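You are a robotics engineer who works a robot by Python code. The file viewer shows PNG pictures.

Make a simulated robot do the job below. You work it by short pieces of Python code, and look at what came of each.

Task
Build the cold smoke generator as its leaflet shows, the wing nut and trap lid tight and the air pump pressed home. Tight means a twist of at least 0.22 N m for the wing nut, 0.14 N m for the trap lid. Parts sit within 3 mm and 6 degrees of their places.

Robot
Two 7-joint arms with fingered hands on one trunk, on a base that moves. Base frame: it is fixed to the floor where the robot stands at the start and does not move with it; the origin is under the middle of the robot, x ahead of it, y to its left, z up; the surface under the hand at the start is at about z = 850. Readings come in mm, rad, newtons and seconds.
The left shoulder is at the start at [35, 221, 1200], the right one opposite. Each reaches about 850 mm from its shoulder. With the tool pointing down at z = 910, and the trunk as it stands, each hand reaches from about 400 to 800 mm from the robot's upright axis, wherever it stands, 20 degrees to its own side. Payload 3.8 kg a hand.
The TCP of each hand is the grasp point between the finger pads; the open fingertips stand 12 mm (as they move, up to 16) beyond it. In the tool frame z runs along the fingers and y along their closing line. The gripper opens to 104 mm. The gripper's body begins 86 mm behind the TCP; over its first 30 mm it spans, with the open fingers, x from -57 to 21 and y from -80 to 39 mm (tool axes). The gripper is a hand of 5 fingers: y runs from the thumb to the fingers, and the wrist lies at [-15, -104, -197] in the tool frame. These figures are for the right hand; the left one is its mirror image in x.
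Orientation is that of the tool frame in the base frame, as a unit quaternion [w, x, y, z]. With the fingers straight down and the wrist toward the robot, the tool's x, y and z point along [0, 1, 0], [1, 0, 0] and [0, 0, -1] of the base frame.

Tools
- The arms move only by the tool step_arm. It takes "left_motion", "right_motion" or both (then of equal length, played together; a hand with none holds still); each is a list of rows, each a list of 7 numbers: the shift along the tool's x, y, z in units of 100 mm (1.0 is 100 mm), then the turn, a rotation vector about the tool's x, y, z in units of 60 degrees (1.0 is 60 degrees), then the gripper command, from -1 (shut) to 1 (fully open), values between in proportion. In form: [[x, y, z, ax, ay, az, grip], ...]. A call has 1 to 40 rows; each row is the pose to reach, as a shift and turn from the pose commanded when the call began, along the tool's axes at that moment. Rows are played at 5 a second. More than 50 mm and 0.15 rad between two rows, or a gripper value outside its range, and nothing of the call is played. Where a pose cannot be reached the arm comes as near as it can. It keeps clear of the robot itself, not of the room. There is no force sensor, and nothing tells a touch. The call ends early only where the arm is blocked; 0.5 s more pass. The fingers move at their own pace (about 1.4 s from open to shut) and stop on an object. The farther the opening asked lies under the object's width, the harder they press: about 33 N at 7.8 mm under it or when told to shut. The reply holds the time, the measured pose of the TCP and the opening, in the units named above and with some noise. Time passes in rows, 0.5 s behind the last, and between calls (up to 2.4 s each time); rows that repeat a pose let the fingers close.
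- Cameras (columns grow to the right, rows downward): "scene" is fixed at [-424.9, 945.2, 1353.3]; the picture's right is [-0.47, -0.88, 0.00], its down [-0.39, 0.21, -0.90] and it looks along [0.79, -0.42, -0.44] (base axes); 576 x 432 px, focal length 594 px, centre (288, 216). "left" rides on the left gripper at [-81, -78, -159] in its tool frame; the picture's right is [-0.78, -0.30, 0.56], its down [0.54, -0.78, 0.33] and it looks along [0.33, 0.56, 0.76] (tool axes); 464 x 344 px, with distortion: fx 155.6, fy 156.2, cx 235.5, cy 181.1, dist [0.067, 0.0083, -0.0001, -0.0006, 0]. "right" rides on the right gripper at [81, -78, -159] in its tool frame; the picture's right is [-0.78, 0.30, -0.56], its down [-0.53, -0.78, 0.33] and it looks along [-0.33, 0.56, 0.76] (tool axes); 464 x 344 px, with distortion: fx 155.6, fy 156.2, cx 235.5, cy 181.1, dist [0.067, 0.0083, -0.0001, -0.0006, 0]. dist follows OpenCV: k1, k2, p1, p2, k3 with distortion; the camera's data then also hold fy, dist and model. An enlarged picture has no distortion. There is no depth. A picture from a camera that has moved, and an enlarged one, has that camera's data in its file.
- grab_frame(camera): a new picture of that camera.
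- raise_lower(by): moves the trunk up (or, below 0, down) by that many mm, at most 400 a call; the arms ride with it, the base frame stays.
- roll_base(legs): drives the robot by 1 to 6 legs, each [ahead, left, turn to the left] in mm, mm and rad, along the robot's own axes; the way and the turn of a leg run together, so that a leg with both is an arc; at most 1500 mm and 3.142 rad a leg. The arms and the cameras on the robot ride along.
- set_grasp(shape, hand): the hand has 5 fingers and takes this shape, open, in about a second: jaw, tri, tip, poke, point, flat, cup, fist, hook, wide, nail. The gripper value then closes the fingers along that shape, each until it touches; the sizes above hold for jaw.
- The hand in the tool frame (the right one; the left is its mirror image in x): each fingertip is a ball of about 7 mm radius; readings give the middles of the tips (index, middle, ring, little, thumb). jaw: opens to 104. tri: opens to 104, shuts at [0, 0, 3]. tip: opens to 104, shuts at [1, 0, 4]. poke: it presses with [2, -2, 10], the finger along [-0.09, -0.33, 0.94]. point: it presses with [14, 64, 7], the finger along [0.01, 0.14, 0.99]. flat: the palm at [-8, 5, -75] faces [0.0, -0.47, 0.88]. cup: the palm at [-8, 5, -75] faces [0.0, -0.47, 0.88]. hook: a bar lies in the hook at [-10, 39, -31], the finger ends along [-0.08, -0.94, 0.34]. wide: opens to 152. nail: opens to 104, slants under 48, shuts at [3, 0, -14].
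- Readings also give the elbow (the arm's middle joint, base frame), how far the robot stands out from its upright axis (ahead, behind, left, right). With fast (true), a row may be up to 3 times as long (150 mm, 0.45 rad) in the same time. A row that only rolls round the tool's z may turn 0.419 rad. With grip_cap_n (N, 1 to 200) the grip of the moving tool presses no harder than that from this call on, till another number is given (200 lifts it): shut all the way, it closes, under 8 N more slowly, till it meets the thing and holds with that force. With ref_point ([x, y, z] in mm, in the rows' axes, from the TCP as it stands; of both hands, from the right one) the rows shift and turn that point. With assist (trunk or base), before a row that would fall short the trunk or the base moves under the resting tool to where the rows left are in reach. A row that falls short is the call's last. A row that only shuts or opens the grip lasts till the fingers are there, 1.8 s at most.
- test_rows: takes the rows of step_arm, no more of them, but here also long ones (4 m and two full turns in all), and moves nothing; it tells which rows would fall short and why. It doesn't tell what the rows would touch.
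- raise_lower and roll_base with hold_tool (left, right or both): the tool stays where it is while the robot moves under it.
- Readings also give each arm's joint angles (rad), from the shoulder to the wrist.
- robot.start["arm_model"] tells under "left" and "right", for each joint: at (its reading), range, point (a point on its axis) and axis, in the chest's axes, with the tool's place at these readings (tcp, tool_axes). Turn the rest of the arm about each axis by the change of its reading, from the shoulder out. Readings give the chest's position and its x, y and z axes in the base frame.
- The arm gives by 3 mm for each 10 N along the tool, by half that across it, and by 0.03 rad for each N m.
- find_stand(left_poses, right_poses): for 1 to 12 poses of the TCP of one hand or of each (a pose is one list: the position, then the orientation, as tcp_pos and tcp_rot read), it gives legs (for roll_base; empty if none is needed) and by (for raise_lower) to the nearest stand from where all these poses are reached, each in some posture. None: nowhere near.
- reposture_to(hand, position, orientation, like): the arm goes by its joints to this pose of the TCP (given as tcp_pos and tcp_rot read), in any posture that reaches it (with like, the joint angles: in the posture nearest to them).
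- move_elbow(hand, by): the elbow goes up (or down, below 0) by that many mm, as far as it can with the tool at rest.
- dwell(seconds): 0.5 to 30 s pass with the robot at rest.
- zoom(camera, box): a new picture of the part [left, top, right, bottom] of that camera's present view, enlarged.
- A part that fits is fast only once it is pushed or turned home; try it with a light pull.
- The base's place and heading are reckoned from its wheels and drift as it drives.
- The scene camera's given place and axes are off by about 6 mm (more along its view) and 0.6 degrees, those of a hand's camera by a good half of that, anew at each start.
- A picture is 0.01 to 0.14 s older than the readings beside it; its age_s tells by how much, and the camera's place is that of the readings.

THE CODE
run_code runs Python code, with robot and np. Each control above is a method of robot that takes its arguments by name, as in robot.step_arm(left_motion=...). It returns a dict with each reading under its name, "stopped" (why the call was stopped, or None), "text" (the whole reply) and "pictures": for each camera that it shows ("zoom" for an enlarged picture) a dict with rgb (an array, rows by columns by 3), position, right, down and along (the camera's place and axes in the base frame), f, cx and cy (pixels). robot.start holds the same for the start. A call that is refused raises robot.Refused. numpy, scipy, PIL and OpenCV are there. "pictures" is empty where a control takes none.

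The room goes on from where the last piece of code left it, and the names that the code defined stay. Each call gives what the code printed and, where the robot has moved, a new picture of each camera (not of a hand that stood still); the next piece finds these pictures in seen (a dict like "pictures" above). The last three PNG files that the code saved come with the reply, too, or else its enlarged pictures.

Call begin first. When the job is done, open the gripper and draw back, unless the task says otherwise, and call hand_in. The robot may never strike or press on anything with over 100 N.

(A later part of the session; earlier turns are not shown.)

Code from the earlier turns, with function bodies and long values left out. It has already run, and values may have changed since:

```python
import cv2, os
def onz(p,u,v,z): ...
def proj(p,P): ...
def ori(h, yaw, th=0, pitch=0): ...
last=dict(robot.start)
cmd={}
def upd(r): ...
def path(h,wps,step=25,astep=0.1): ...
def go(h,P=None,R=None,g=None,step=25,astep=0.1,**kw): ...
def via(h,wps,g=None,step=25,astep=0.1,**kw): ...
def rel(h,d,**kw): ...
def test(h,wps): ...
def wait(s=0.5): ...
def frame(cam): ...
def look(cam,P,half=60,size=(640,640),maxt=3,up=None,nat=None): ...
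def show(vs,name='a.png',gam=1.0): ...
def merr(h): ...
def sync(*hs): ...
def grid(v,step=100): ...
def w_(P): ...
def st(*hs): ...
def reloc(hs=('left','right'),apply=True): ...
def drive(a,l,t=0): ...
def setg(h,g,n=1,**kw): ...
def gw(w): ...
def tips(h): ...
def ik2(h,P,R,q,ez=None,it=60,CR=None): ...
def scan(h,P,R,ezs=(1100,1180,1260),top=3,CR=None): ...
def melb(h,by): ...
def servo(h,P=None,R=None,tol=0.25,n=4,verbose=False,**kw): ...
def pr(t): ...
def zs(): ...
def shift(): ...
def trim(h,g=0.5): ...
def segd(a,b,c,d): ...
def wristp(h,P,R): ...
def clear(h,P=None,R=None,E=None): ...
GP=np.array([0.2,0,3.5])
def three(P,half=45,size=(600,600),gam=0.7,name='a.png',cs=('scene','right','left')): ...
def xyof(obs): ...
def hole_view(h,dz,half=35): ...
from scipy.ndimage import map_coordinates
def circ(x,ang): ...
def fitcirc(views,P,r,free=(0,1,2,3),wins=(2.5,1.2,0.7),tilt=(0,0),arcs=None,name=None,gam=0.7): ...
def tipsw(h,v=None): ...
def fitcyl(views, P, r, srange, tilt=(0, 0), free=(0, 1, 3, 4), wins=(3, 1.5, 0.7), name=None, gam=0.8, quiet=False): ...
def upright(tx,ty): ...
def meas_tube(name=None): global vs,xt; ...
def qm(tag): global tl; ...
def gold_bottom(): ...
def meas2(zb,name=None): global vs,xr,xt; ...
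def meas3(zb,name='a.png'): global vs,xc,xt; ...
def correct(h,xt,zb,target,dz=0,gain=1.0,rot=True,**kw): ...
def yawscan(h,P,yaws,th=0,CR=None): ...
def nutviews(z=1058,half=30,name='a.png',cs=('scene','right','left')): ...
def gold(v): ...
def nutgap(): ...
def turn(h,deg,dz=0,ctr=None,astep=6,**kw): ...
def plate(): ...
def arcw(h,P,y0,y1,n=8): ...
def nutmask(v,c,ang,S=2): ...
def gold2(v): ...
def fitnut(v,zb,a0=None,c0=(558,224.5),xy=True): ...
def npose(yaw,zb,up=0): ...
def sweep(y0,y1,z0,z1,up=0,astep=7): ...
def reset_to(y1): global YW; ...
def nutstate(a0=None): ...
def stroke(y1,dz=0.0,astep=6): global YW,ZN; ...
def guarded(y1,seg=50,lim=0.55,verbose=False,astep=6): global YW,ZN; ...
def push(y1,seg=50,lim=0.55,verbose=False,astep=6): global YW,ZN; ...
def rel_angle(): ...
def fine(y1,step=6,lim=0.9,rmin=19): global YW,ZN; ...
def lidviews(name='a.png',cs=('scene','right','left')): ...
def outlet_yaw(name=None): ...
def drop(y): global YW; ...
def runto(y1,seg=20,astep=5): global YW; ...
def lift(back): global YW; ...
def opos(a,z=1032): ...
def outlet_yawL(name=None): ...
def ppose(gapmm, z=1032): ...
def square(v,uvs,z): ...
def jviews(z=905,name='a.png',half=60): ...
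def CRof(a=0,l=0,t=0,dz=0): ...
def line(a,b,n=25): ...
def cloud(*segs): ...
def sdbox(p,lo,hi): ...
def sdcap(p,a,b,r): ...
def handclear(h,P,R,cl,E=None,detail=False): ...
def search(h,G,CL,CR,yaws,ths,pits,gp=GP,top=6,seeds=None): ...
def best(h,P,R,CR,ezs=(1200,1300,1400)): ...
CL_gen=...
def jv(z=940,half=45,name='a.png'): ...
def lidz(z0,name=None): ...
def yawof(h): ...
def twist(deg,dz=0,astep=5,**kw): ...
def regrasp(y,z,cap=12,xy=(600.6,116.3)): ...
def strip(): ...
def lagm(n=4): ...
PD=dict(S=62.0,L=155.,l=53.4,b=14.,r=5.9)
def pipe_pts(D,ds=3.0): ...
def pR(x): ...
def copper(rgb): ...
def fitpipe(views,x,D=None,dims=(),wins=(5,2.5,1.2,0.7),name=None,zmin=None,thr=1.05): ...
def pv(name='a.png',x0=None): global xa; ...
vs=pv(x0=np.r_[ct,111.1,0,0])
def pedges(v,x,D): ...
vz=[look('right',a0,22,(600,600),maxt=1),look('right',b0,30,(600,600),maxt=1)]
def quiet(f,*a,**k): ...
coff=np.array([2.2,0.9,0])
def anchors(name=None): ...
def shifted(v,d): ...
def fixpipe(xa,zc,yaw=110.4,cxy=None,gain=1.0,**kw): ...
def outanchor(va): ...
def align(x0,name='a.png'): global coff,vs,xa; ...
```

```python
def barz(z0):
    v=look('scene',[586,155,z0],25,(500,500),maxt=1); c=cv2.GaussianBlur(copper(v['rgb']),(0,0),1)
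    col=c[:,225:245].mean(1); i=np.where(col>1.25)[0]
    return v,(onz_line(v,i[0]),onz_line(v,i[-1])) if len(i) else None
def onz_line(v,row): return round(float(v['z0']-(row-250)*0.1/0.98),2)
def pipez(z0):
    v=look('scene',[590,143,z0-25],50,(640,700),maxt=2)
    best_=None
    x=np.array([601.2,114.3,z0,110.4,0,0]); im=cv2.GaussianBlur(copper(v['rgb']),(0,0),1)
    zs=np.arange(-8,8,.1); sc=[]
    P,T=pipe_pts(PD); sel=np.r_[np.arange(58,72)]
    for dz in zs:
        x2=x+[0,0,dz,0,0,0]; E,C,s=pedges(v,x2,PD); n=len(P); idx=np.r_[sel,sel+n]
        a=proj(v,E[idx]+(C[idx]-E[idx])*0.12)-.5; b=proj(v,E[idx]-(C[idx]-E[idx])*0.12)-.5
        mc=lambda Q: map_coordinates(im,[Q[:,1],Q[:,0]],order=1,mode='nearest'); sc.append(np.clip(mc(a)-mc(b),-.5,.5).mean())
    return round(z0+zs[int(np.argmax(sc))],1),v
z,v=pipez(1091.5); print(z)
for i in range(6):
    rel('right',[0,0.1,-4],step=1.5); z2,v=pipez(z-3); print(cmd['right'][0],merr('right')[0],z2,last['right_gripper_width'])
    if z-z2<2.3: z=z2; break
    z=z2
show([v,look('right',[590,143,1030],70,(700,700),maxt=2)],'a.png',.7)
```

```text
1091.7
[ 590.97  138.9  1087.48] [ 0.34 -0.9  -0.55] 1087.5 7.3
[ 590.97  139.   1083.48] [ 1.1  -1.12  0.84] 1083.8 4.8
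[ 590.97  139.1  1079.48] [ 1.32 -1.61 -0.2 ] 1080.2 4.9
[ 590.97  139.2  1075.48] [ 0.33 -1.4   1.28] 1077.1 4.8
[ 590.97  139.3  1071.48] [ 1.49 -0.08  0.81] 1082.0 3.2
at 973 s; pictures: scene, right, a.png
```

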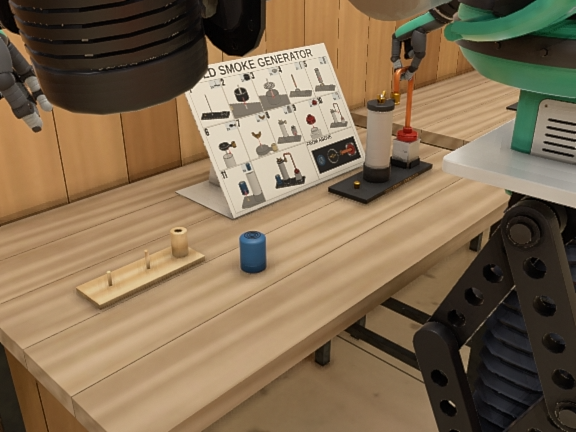

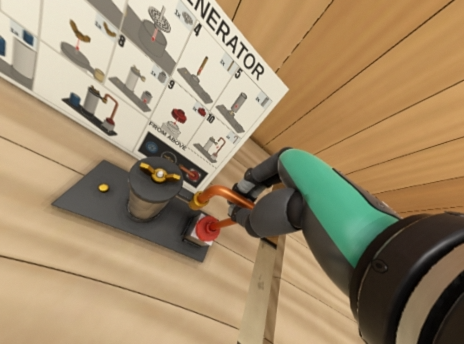

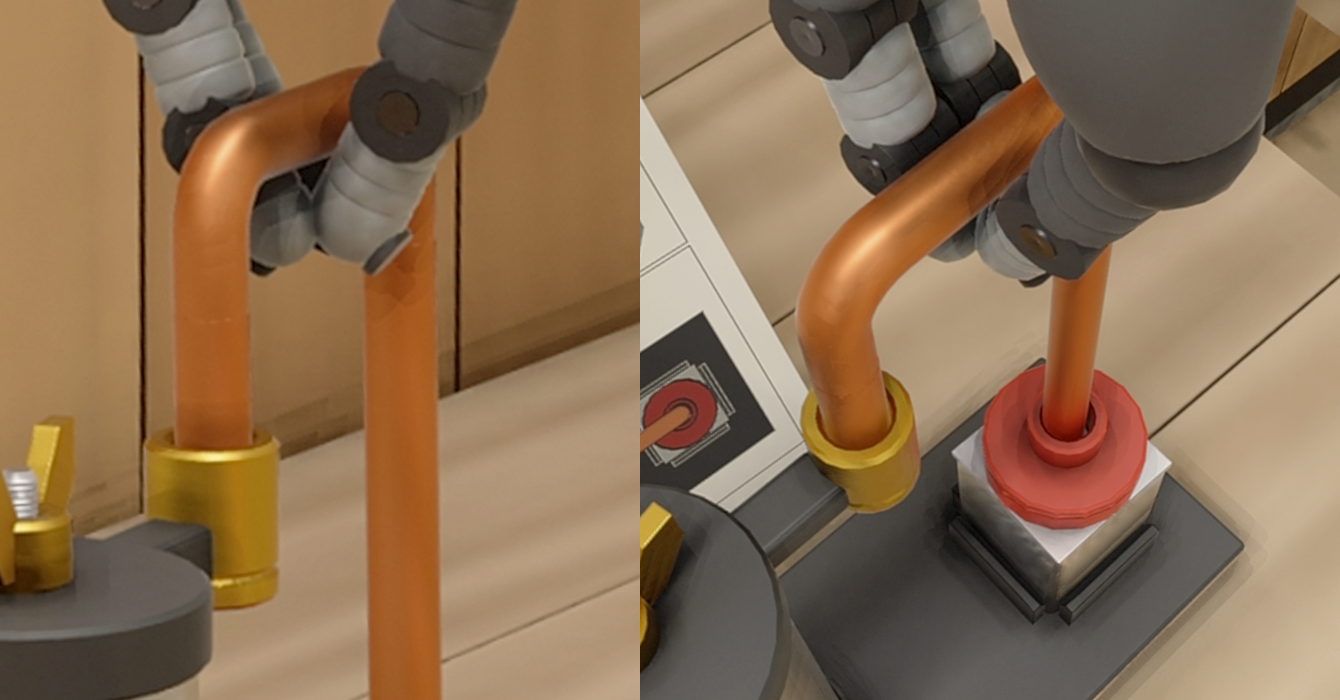

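```python
setg('right',gw(45),3); rel('right',[0,0,45],step=12); st('right')
def pv2(z0,name='a.png'):
    global vs
    vs=[look('scene',[590,143,1020],72,(640,940),maxt=3),shifted(look('right',[590,143,1030],70,(800,940),maxt=3),coff)]
    x,_=fitpipe(vs[:1],np.array([601.2,114.3,z0,110.4,0,0]),wins=(3,1.5,0.9),thr=0.95,zmin=955) if False else (None,None)
    show([grid(v) for v in vs],name,.7)
pv2(1085)
print(pipez(1082)[0])
v=vz[0]; el=np.degrees(np.arcsin(-v['along'][2])); print('elev',el)
out=grid(v)
for dz,col in ((8,(255,0,0)),(12,(0,255,0)),(16,(0,0,255)),(20,(255,0,255))):
    for q in proj(v,circ(np.r_[581.6,173.05,1041.7-dz,6.3,0,0],np.radians(np.arange(0,360,8)))): cv2.circle(out,(int(q[0]),int(q[1])),1,col,-1)
show(out,'b.png',.7)
```

```text
right [ 590.42  139.48 1116.55] err [-0.55  0.18  0.07] [-0.31 -0.09 -0.39] w 44.7 elb [ 221.  -88. 1381.] q [ 0.77  1.63 -0.97  1.88  1.34 -0.75  0.4 ] chest z 1374.5
1076.1
elev 69.816896437649
at 976 s; pictures: scene, right, a.png, b.png
```

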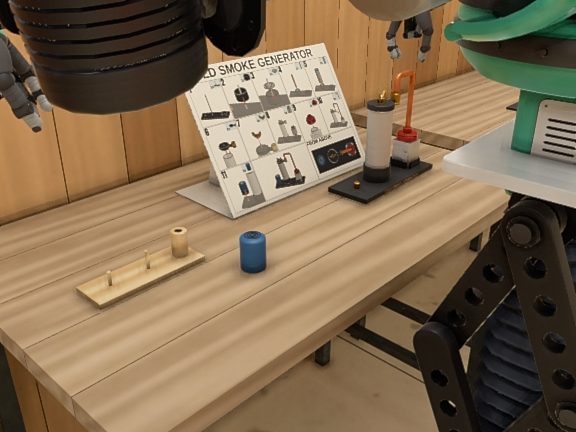

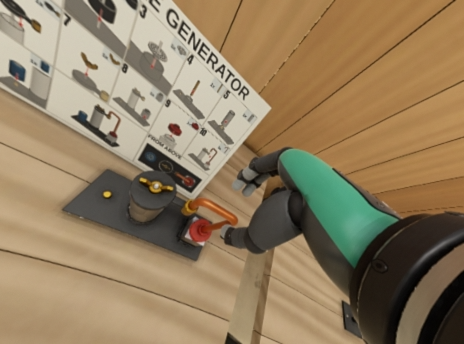

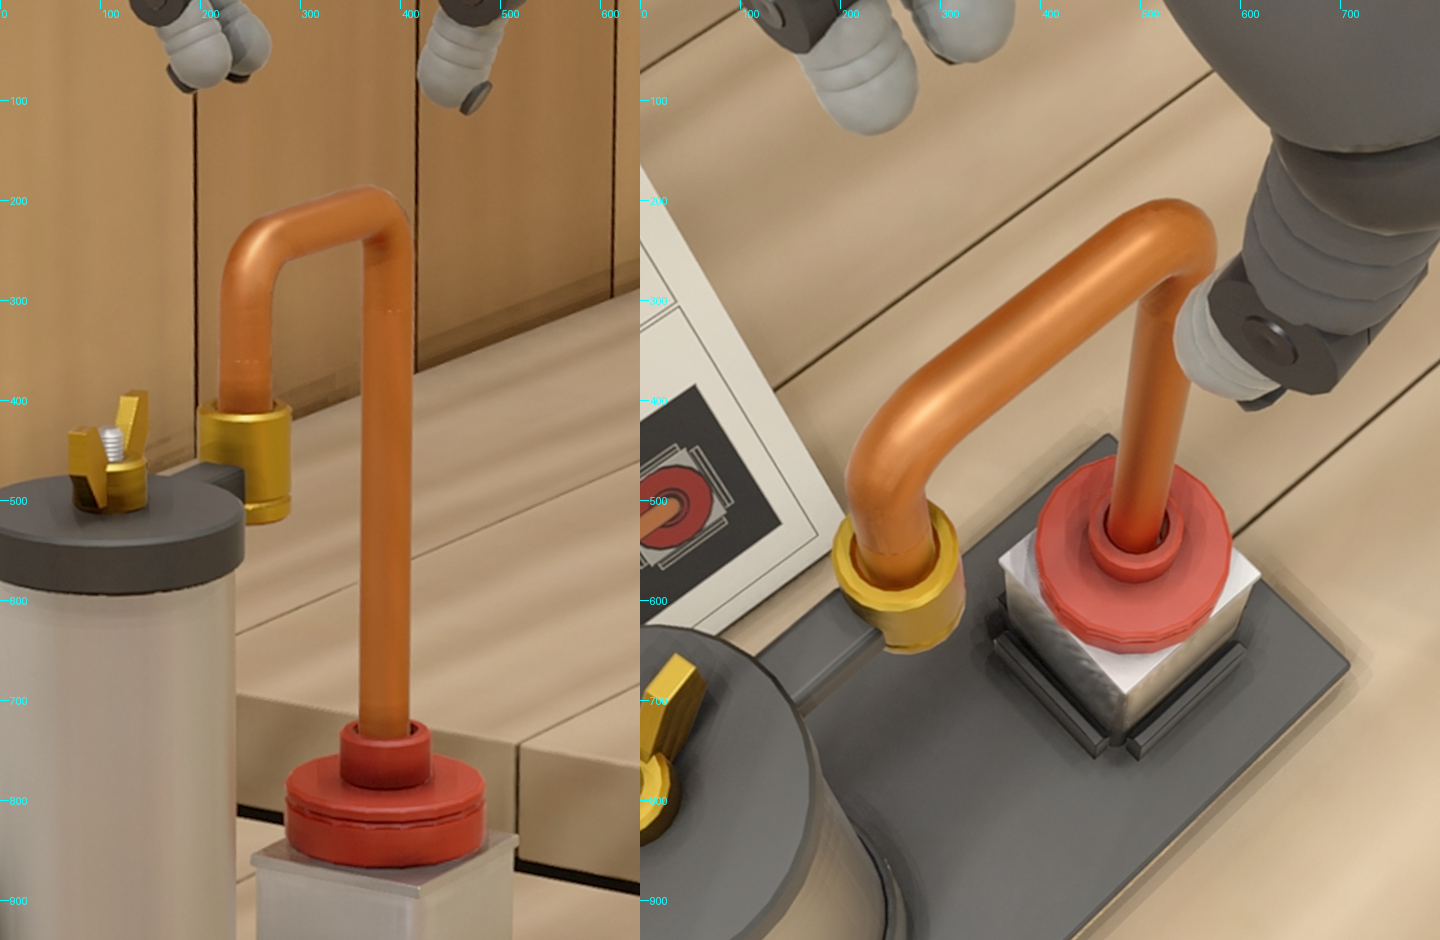

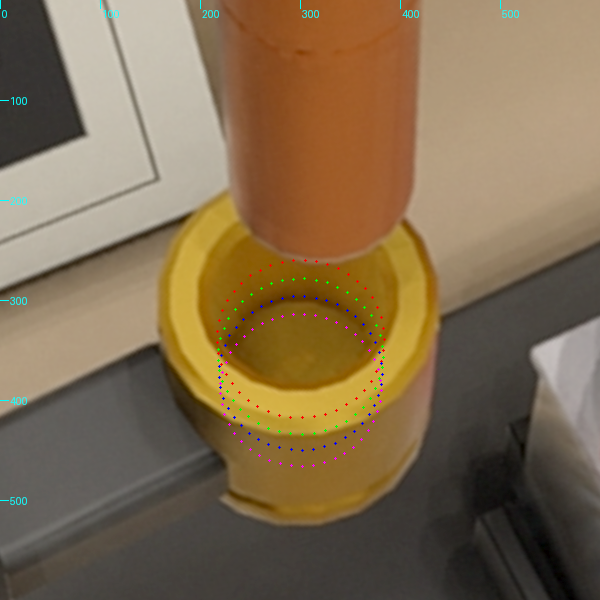

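```python
via('right',[(np.array([590,138,1150.]),None),(np.array([470,40,1170.]),ori('right',25,30))])
go('left',np.array([330,700,1150.]),ori('left',-10,25))
upd(robot.raise_lower(by=-50)); wait(0.6); sync(); st()
CL_pipe2=cloud(([601,114.8,950],[601,114.8,1076],6),([601,114.8,1076],[579.5,172.7,1076],6),([579.5,172.7,1076],[579.5,172.7,1040],6))
CL_leafF=cloud(*[((np.array([535,580,855])*(1-t)+np.array([670,180,850])*t),(np.array([669,626,1123])*(1-t)+np.array([803,225,1123])*t),3) for t in np.linspace(0,1,12)])
CLg=np.vstack([CL_gen,CL_pipe2,CL_leafF])
for th in (0,15):
    for y in (-20,0,10,20,30,40,60): print(th,y,handclear('left',np.array([530.7,292.1,912.]),ori('left',y,th),CLg,detail=True))
for l in (-100,-170,-230):
    CR=CRof(0,l,0); o=[]
    for y in (0,20,40):
        b=best('left',np.array([530.7,292.1,912.]),ori('left',y),CR,ezs=(1200,1300)); o.append((y,None if b is None else (round(float(b[0]),2),round(float(b[1][3]),2))))
    print(l,o)
```

```text
left [ 330.78  700.89 1101.62] err [0. 0. 0.] [0. 0. 0.] w 42.6 elb [ -75.  866. 1221.] q [ 0.51  1.15 -0.5   2.02  1.6  -1.08  0.17] chest z 1324.3
right [ 470.17   40.32 1119.92] err [0. 0. 0.] [0. 0. 0.] w 44.7 elb [ 103. -110. 1363.] q [ 1.24  2.08 -1.49  1.81  2.48 -0.92 -0.52] chest z 1324.3
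0 -20 {'body': 1, 'fing': 5, 'wrist': 47, 'cam': 78}
0 0 {'body': 14, 'fing': 18, 'wrist': 39, 'cam': 58}
0 10 {'body': 18, 'fing': 22, 'wrist': 34, 'cam': 47}
0 20 {'body': 20, 'fing': 24, 'wrist': 28, 'cam': 36}
0 30 {'body': 19, 'fing': 23, 'wrist': 21, 'cam': 26}
0 40 {'body': 16, 'fing': 20, 'wrist': 13, 'cam': 17}
0 60 {'body': 4, 'fing': 8, 'wrist': -4, 'cam': -15}
15 -20 {'body': 13, 'fing': 3, 'wrist': 66, 'cam': 73}
15 0 {'body': 26, 'fing': 16, 'wrist': 61, 'cam': 60}
15 10 {'body': 29, 'fing': 20, 'wrist': 58, 'cam': 53}
15 20 {'body': 31, 'fing': 21, 'wrist': 53, 'cam': 45}
15 30 {'body': 30, 'fing': 21, 'wrist': 47, 'cam': 38}
15 40 {'body': 27, 'fing': 18, 'wrist': 41, 'cam': 32}
15 60 {'body': 15, 'fing': 6, 'wrist': 25, 'cam': 16}
-100 [(0, (0.37, 1.28)), (20, (0.26, 1.18)), (40, (0.11, 0.99))]
-170 [(0, (0.61, 1.52)), (20, (0.51, 1.46)), (40, (0.38, 1.33))]
-230 [(0, (0.81, 1.67)), (20, (0.71, 1.64)), (40, (0.52, 1.53))]
at 983 s; pictures: scene, right, left
```

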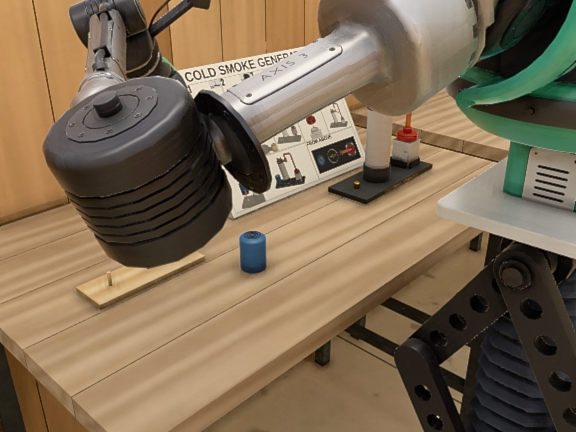

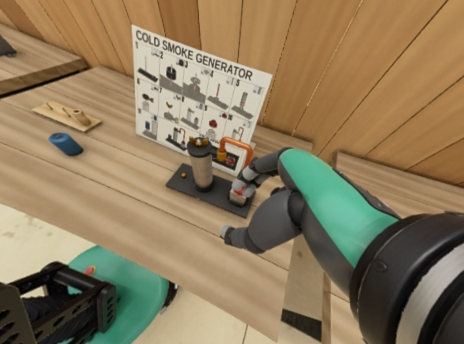

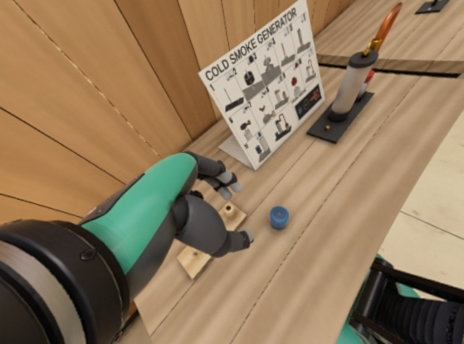

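```python
f=frame('right'); B=w_(np.r_[last['robot x, y, heading'][:2],0]); hd=np.array([np.cos(.374),np.sin(.374)]); lf=np.array([-hd[1],hd[0]])
v=look('right',[250,50,200],600,(900,900),maxt=2); im=grid(v)
for l in (0,-200,-300,-400,-500,-600):
    for a in (-200,0,200,300):
        q=proj(v,np.r_[B[:2]+a*hd+l*lf,0][None])[0]; cv2.circle(im,(int(q[0]),int(q[1])),3,(255,0,0),-1); cv2.putText(im,'%d,%d'%(a,l),(int(q[0])+4,int(q[1])),0,.4,(255,0,0),1)
s=look('scene',[420,-200,450],420,(800,900),maxt=2); im2=grid(s)
for l in (-400,-500,-600,-700):
    for a in (200,300,400):
        q=proj(s,np.r_[B[:2]+a*hd+l*lf,0][None])[0]; cv2.circle(im2,(int(q[0]),int(q[1])),3,(255,0,0),-1); cv2.putText(im2,'%d,%d'%(a,l),(int(q[0])+4,int(q[1])),0,.4,(255,0,0),1)
show([im,im2],'a.png',.7)
for px in ((520,203),(500,160)):
    p=onz(frame('scene'),*px,849.5); print(p,(p-B)[:2]@hd,(p-B)[:2]@lf)
```

```text
[338.93  19.79 849.5 ] 173.63090916976535 -458.9208715606628
[ 543.93 -128.73  849.5 ] 310.2041698885672 -672.0632410366613
at 983 s; pictures: a.png
```

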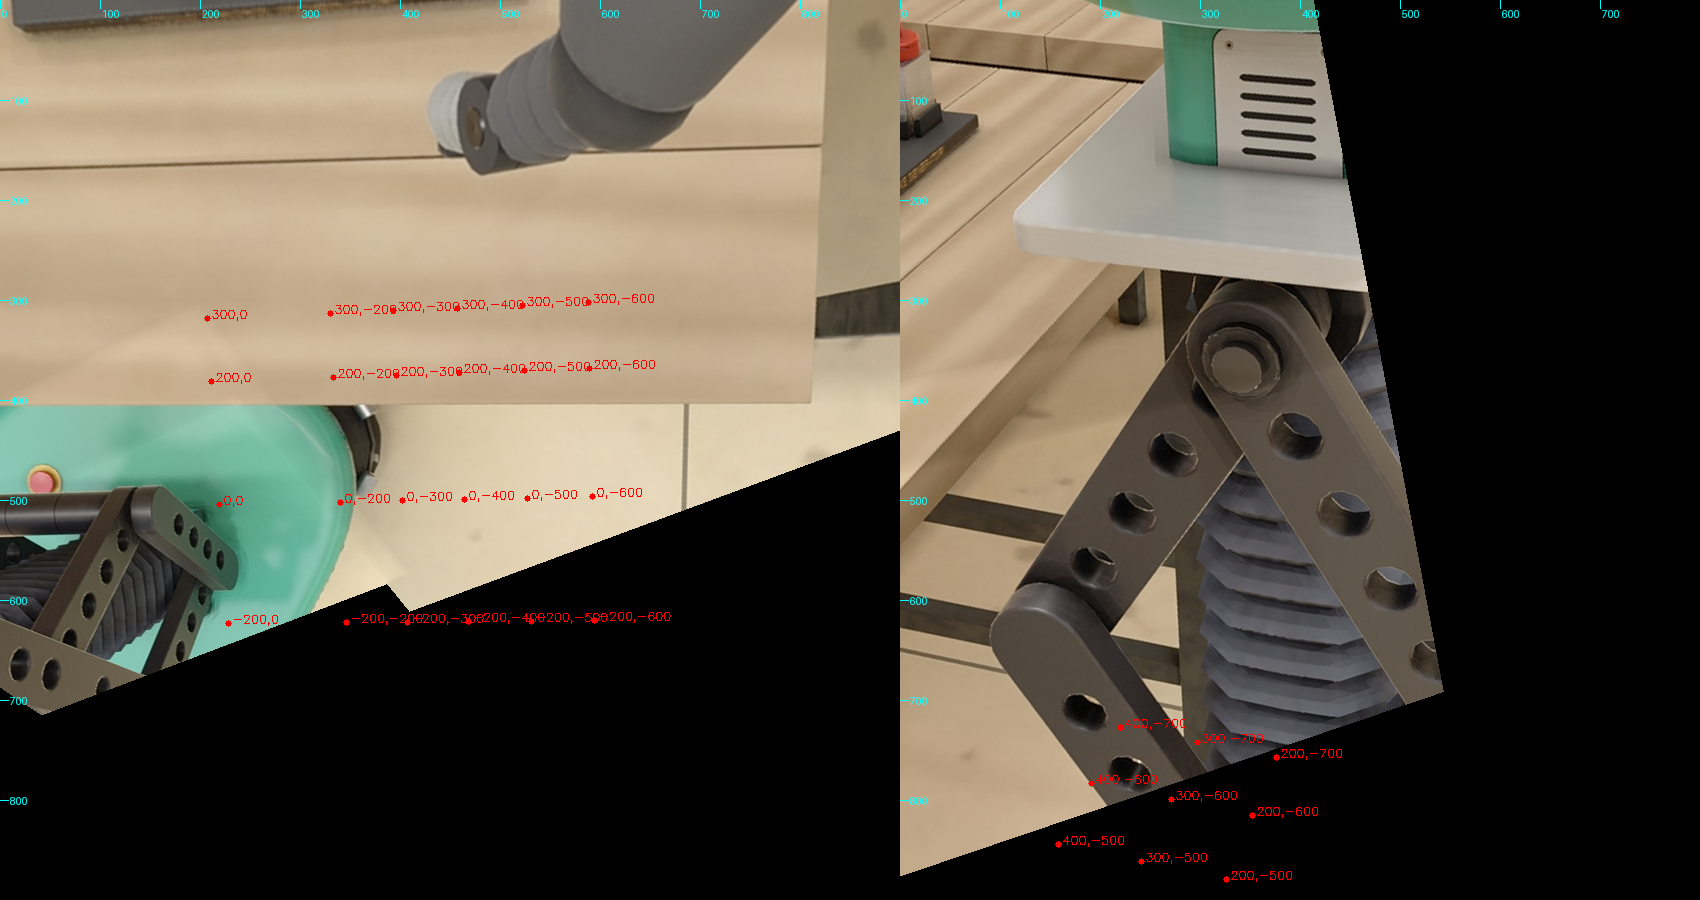

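```python
drive(0,-180,0)
go('right',np.array([470,-20,1080.]),ori('right',10,45)); go('left',np.array([370,620,1060.]),ori('left',0,20))
reloc(); st()
vp=[look(c_,[355,609.4,885],55,(640,640),maxt=2) for c_ in ('scene','left','right')]
xq=fitcirc(vp,[355,609.4,910.2],13,wins=(2,1,0.5),name='a.png')
```

```text
[76.1, 217.9, 0.385]
reloc [-1.79  2.76  0.01] rms 1.08 [238, 220]
left [ 369.05  619.96 1060.98] err [0. 0. 0.] [0. 0. 0.] w 42.6 elb [ -61.  709. 1274.] q [ 0.27  1.39 -0.43  1.99  1.63 -0.83  0.1 ] chest z 1328.9
right [ 468.21  -16.18 1079.  ] err [0. 0. 0.] [0. 0. 0.] w 44.7 elb [ 108. -270. 1352.] q [ 1.39  2.26 -1.88  2.24  2.48 -0.5  -0.35] chest z 1328.9
circle [355.53 608.91 910.15  13.76] tilt [0. 0.] med res 0.07 216
at 991 s; pictures: scene, right, left, a.png
```

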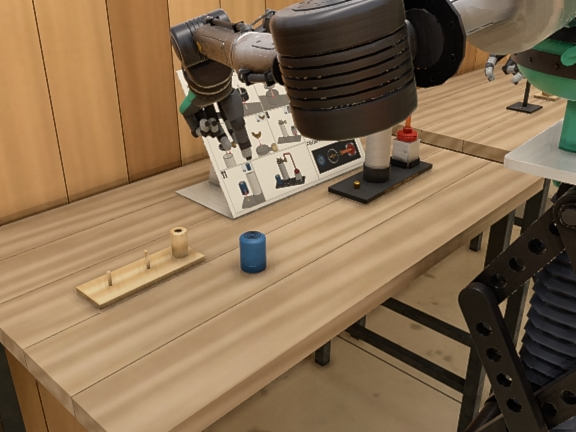

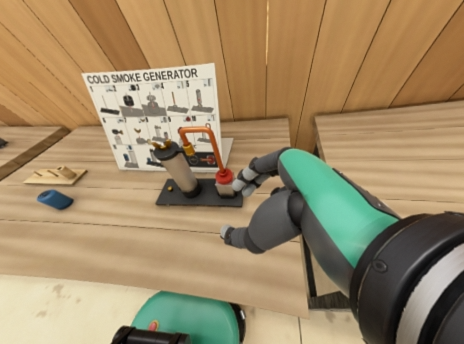

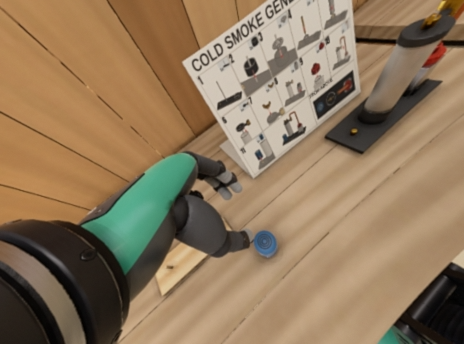

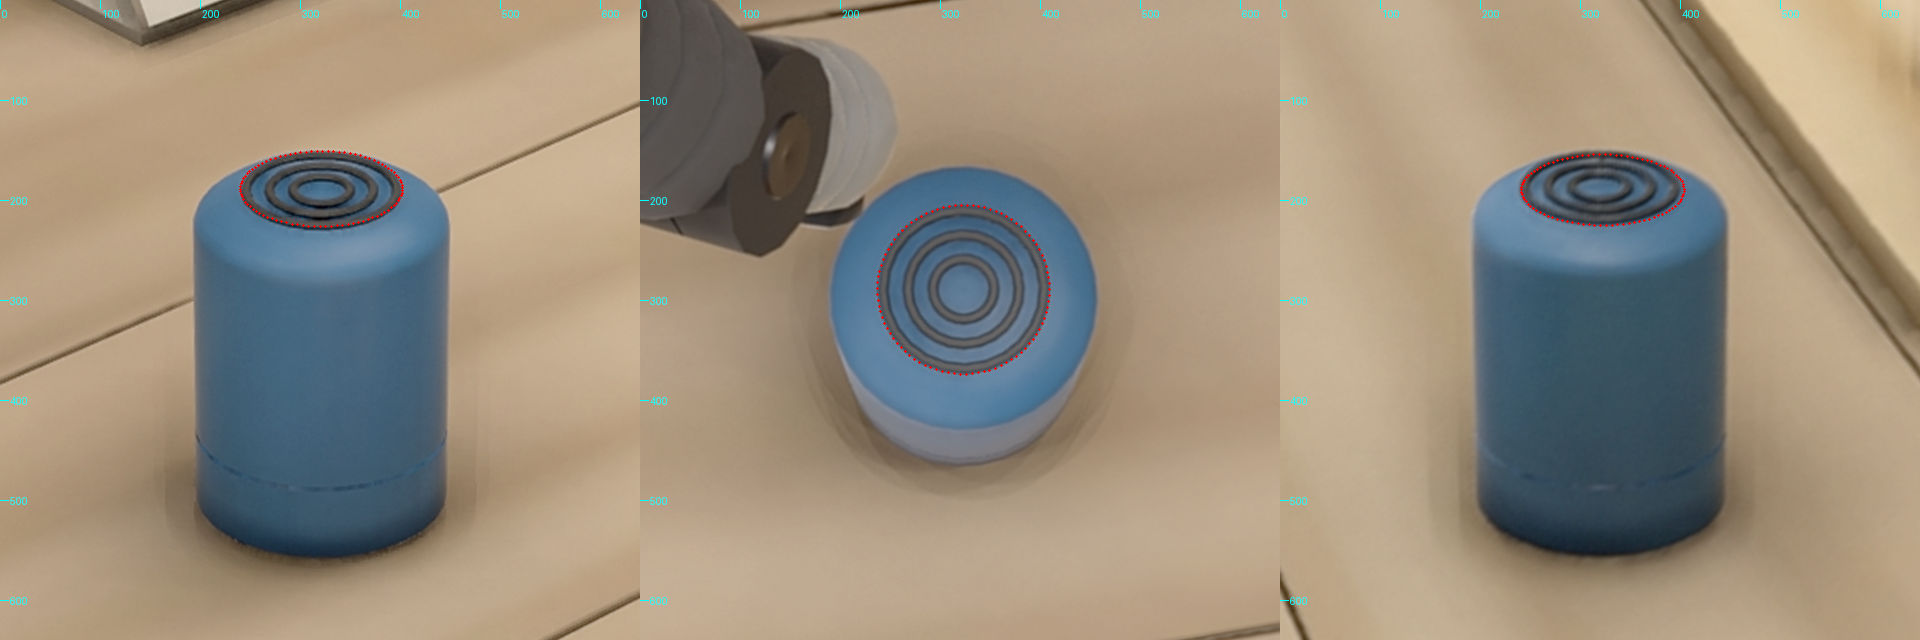

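```python
setg('left',gw(68),1)
Rg=ori('left',15); G=np.array([355.5,608.9,891.]); Pg=G-Rg@GP
wps=[(Pg+[0,0,110],Rg),(Pg+[0,0,45],Rg)]
print(test('left',wps+[(Pg,Rg),(Pg+[0,0,70],Rg),(np.array([480,400,965.]),Rg),(np.array([530.7,292.1,950.]),Rg),(np.array([530.7,292.1,905.]),Rg)]))
via('left',wps); st('left')
vp=[look(c_,[355.5,608.9,900],60,(640,640),maxt=2) for c_ in ('scene','left','right')]
xq=fitcirc(vp[:2],[355.5,608.9,910.2],13.76,wins=(2,1,0.5)); show([grid(v) for v in vp],'a.png',.7)
```

```text
every row is in reach
left fingertips at the last pose, as now bent (base frame): [[575.0, 296.0, 901.0], [571.0, 313.0, 901.0], [520.0, 316.0, 961.0], [516.0, 326.0, 967.0], [493.0, 284.0, 902.0]]
left [357.23 608.67 937.96] err [ 1.68 -0.04 -1.54] [-0.25 -0.3   0.38] w 70.5 elb [ -56.  689. 1208.] q [ 0.15  1.19 -0.62  2.12  0.52 -0.9   0.84] chest z 1328.9
circle [355.09 608.85 909.54  13.64] tilt [0. 0.] med res 0.06 152
at 994 s; pictures: scene, left, a.png
```

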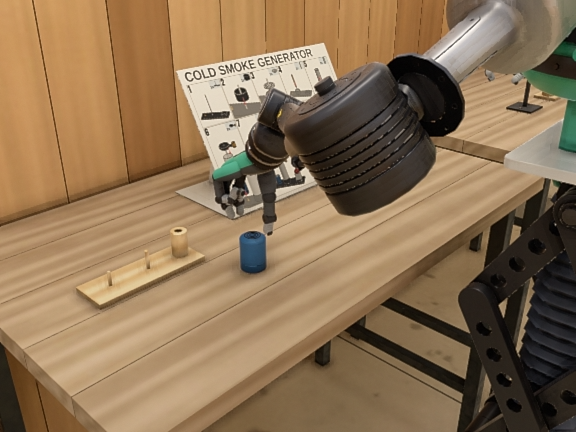

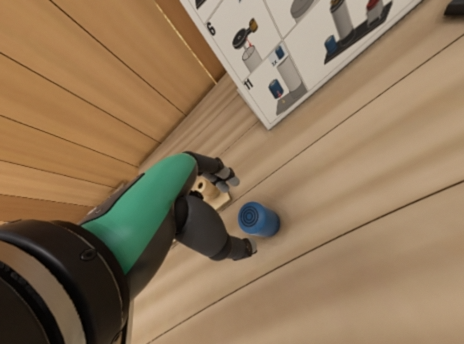

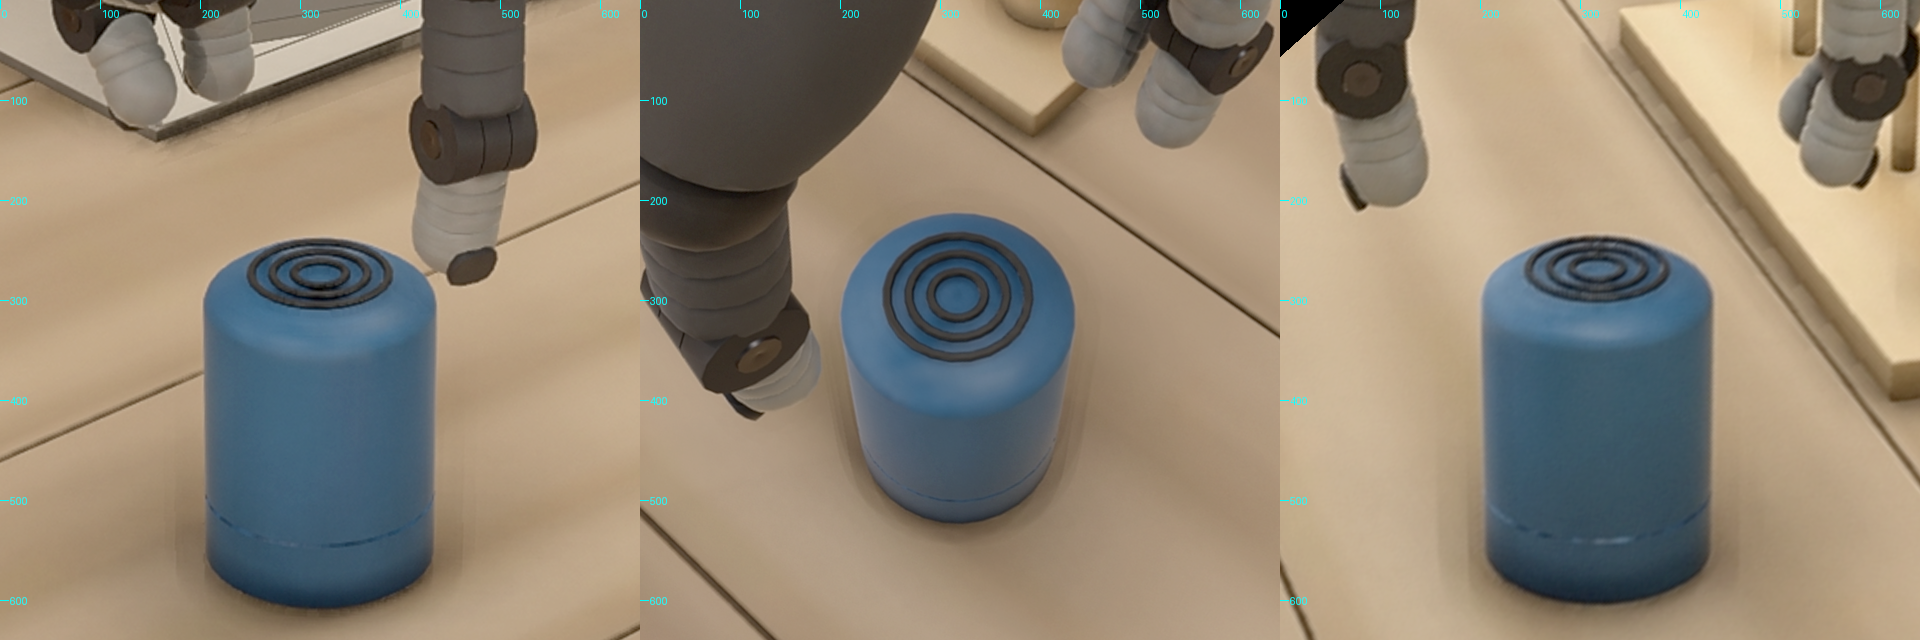

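```python
go('left',Pg+[-1.3,0,0.5],Rg,step=12); st('left')
setg('left',gw(50),2,grip_cap_n=10); setg('left',-1,4); st('left'); print(tips('left')[[0,1,4]])
v0=[look(c_,[355.5,608.9,885],55,(640,640),maxt=2) for c_ in ('scene','left','right')]; show([grid(v) for v in v0],'b.png',.7)
rel('left',[0,0,30],step=8); st('left')
vp=[look(c_,[355.5,608.9,915],55,(640,640),maxt=2) for c_ in ('scene','left','right')]; show([grid(v) for v in vp],'a.png',.7)
```

```text
left [354.09 610.75 893.93] err [-0.17  2.05 -1.07] [-0.2  -0.19  0.35] w 70.5 elb [ -56.  676. 1187.] q [ 0.11  1.12 -0.66  2.02  0.43 -0.83  0.83] chest z 1328.9
left [353.88 610.62 894.  ] err [-0.37  1.91 -1.  ] [-0.18 -0.21  0.33] w 38.1 elb [ -56.  676. 1187.] q [ 0.1   1.12 -0.66  2.02  0.43 -0.83  0.84] chest z 1328.9
[[ -8.9  26.8   3.7]
 [  8.8  24.4   3.3]
 [  0.4 -26.7   3.4]]
left [354.91 610.36 925.14] err [0.65 1.65 0.14] [-0.23 -0.25  0.44] w 37.3 elb [ -58.  685. 1202.] q [ 0.12  1.18 -0.63  2.1   0.49 -0.88  0.84] chest z 1328.9
at 1000 s; pictures: scene, left, b.png, a.png
```

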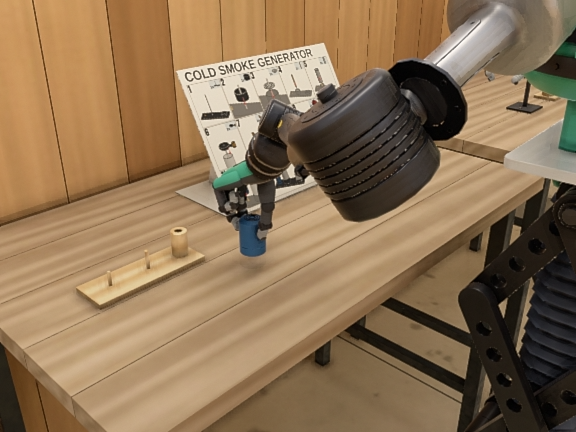

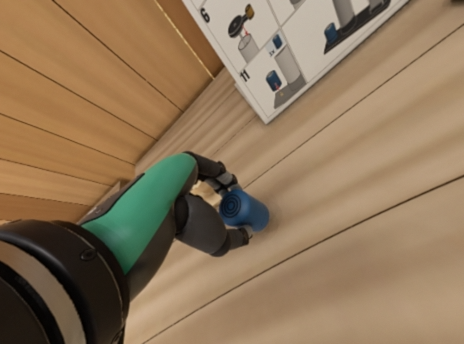

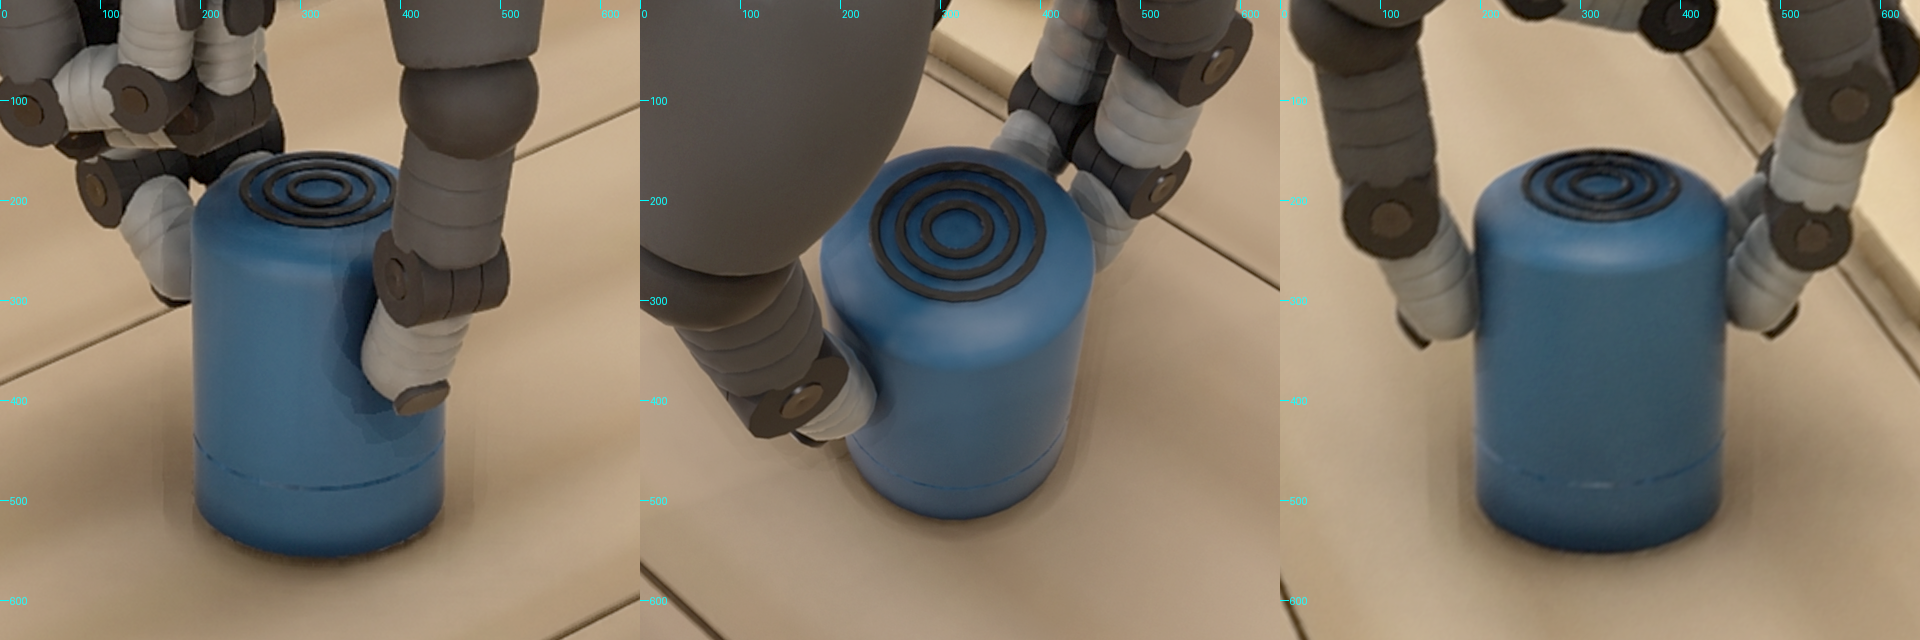

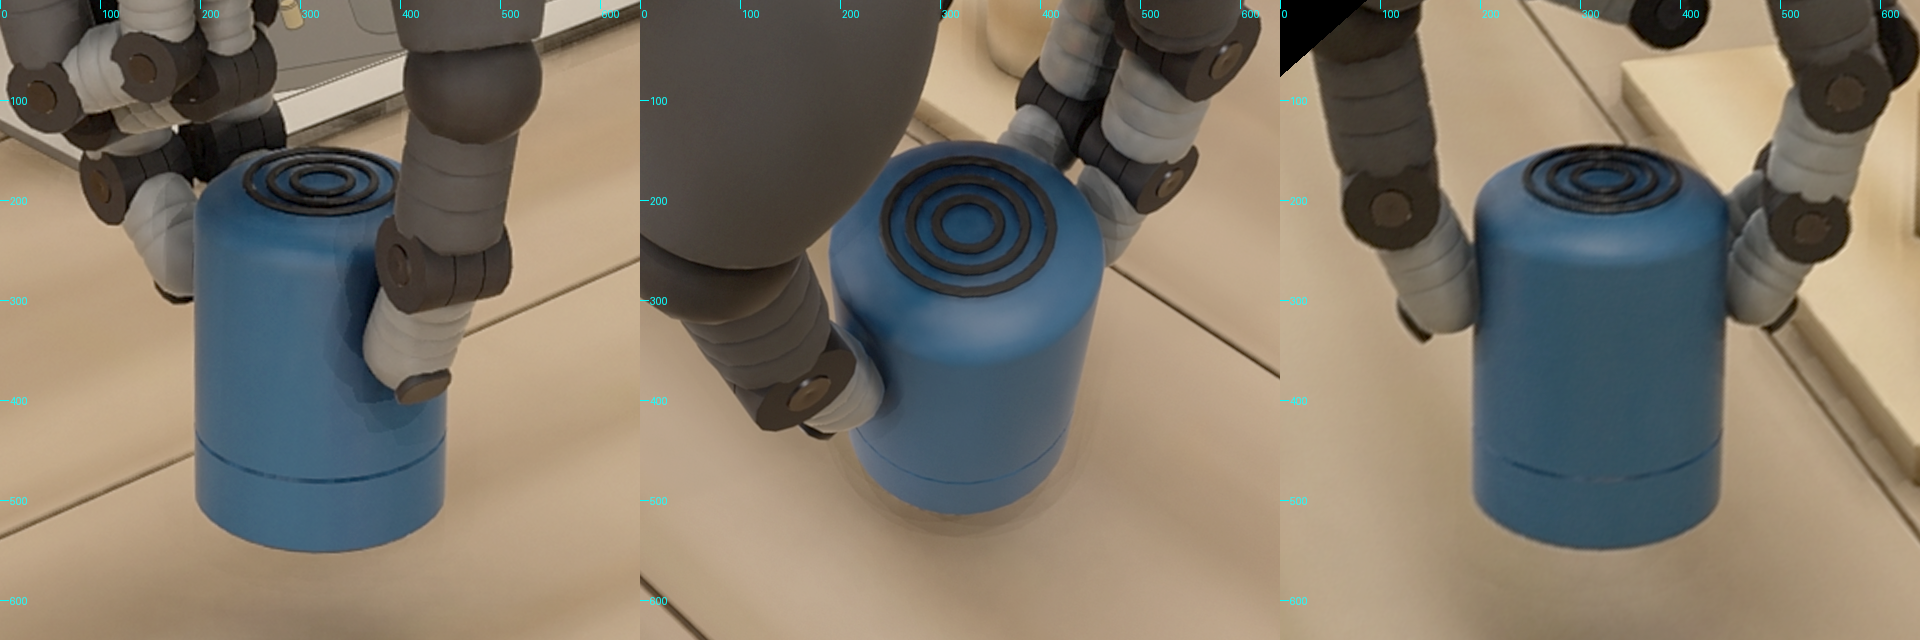

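```python
wr=[(np.array([510,10,990.]),ori('right',-10,62))]
print(test('right',wr)); via('right',wr); st('right')
wps=[(np.array([360,600,965.]),Rg),(np.array([470,400,965.]),Rg),(np.array([515,330,960.]),Rg),(np.array([530.7,292.1,941.]),Rg)]
print(min(handclear('left',P,R,CLg) for P,R in path('left',wps,10)))
via('left',wps,step=18); st('left')
vn=[look(c_,[530.7,292.1,905],50,(640,760),maxt=2) for c_ in ('scene','right','left')]; show([grid(v) for v in vn],'a.png',.7)
```

```text
right hand would fall short: row 4 (row 4: joint 3, 5 at its end (1 is at the shoulder); short by 7.0 mm and 0.035 rad; another posture of the arm reaches the last pose; with assist the robot looks for a place from which the rows are in reach)
right fingertips at the last pose, as now bent (base frame): [[541.0, 9.0, 996.0], [539.0, 1.0, 981.0], [493.0, -52.0, 996.0], [491.0, -62.0, 989.0], [481.0, 15.0, 990.0]]
clock: 1001.3
left_tcp_pos: [355.9, 609.6, 924.4]
left_tcp_rot: [0.004, 0.607, 0.795, 0.0]
left_gripper_width: 37.3
left_shape: tri
left_fingertips: [[-8.9, 26.8, 3.7], [8.7, 23.2, 4.0], [25.1, -4.0, -65.2], [36.7, -5.8, -70.4], [0.4, -26.7, 3.4]]
left_joint angles: [0.136, 1.18, -0.649, 2.091, 0.49, -0.869, 0.85]
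left_elbow: [-53.7, 687.8, 1205.3]
right_tcp_pos: [508.9, 4.3, 996.4]
right_tcp_rot: [-0.331, 0.654, 0.562, 0.383]
right_gripper_width: 44.7
right_shape: tri
right_fingertips: [[8.2, 29.1, 3.6], [-9.6, 28.9, 3.5], [-25.2, -6.8, -56.8], [-36.6, -8.7, -62.4], [-0.3, -31.6, 2.9]]
right_joint angles: [1.96, 2.295, -2.573, 2.068, 2.674, -0.26, -0.585]
right_elbow: [103.9, -253.5, 1238.7]
right hand out of reach, approached as far as the arm can: row 5 (row 5: joint 3 at its end (1 is at the shoulder); short by 7.0 mm and 0.035 rad)
right joints allow a turn about the tool's z of: [0.524, 0.0]
trunk travel left (down, up): [-398.0, 58.0]
robot x, y, heading: [76.2, 217.9, 0.385]
stands out: [469.0, 380.0, 561.0, 516.0]
chest position: [50.8, 207.8, 1329.9]
chest axes: [[0.9286, 0.3709, -0.01], [-0.3709, 0.9287, 0.0], [0.0093, 0.0037, 1.0]]
Traceback (most recent call last):
  File "code187", line 2, in <module>
    print(test('right',wr)); via('right',wr); st('right')
                             ~~~^^^^^^^^^^^^
  File "code7", line 40, in via
    def via(h,wps,g=None,step=25,astep=0.1,**kw): return play(h,path(h,wps,step,astep),g,**kw)
                                                         ~~~~^^^^^^^^^^^^^^^^^^^^^^^^^^^^^^^^^
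  File "code7", line 31, in play
    print(r['text']); sync(h); raise RuntimeError('move ended early')
                               ^^^^^^^^^^^^^^^^^^^^^^^^^^^^^^^^^^^^^^
RuntimeError: move ended early
at 1001 s; pictures: scene, right
```

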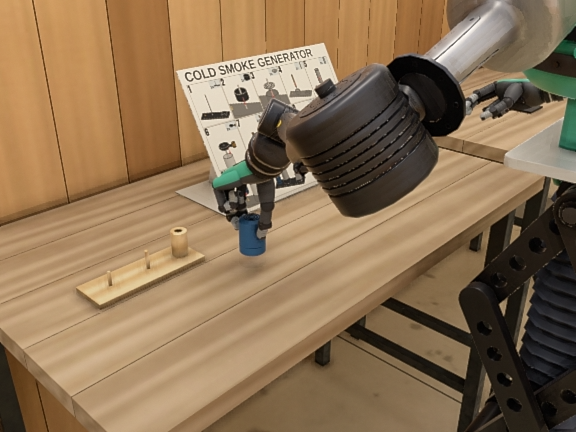

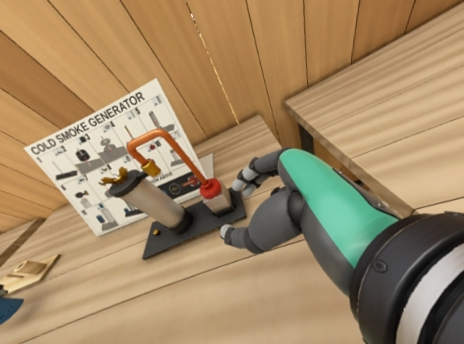

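```python
wps=[(np.array([360,600,965.]),Rg),(np.array([470,400,965.]),Rg),(np.array([515,330,960.]),Rg),(np.array([530.7,292.1,941.]),Rg)]
print(min(handclear('left',P,R,CLg) for P,R in path('left',wps,10))); t=test('left',wps); print(t[:60]); assert 'every row' in t
via('left',wps,step=18); st('left')
vn=[look(c_,[530.7,292.1,905],50,(640,760),maxt=2) for c_ in ('scene','right','left')]; show([grid(v) for v in vn],'a.png',.7)
```

```text
16.483489407460546
every row is in reach
left fingertips at the last pose, as n
left [532.24 292.91 940.14] err [ 1.54  0.81 -0.86] [-0.19 -0.18  0.28] w 36.8 elb [ 172.  489. 1097.] q [ 0.62  0.06 -1.08  1.54  0.03 -1.41  0.99] chest z 1327.8
at 1006 s; pictures: scene, left, a.png
```

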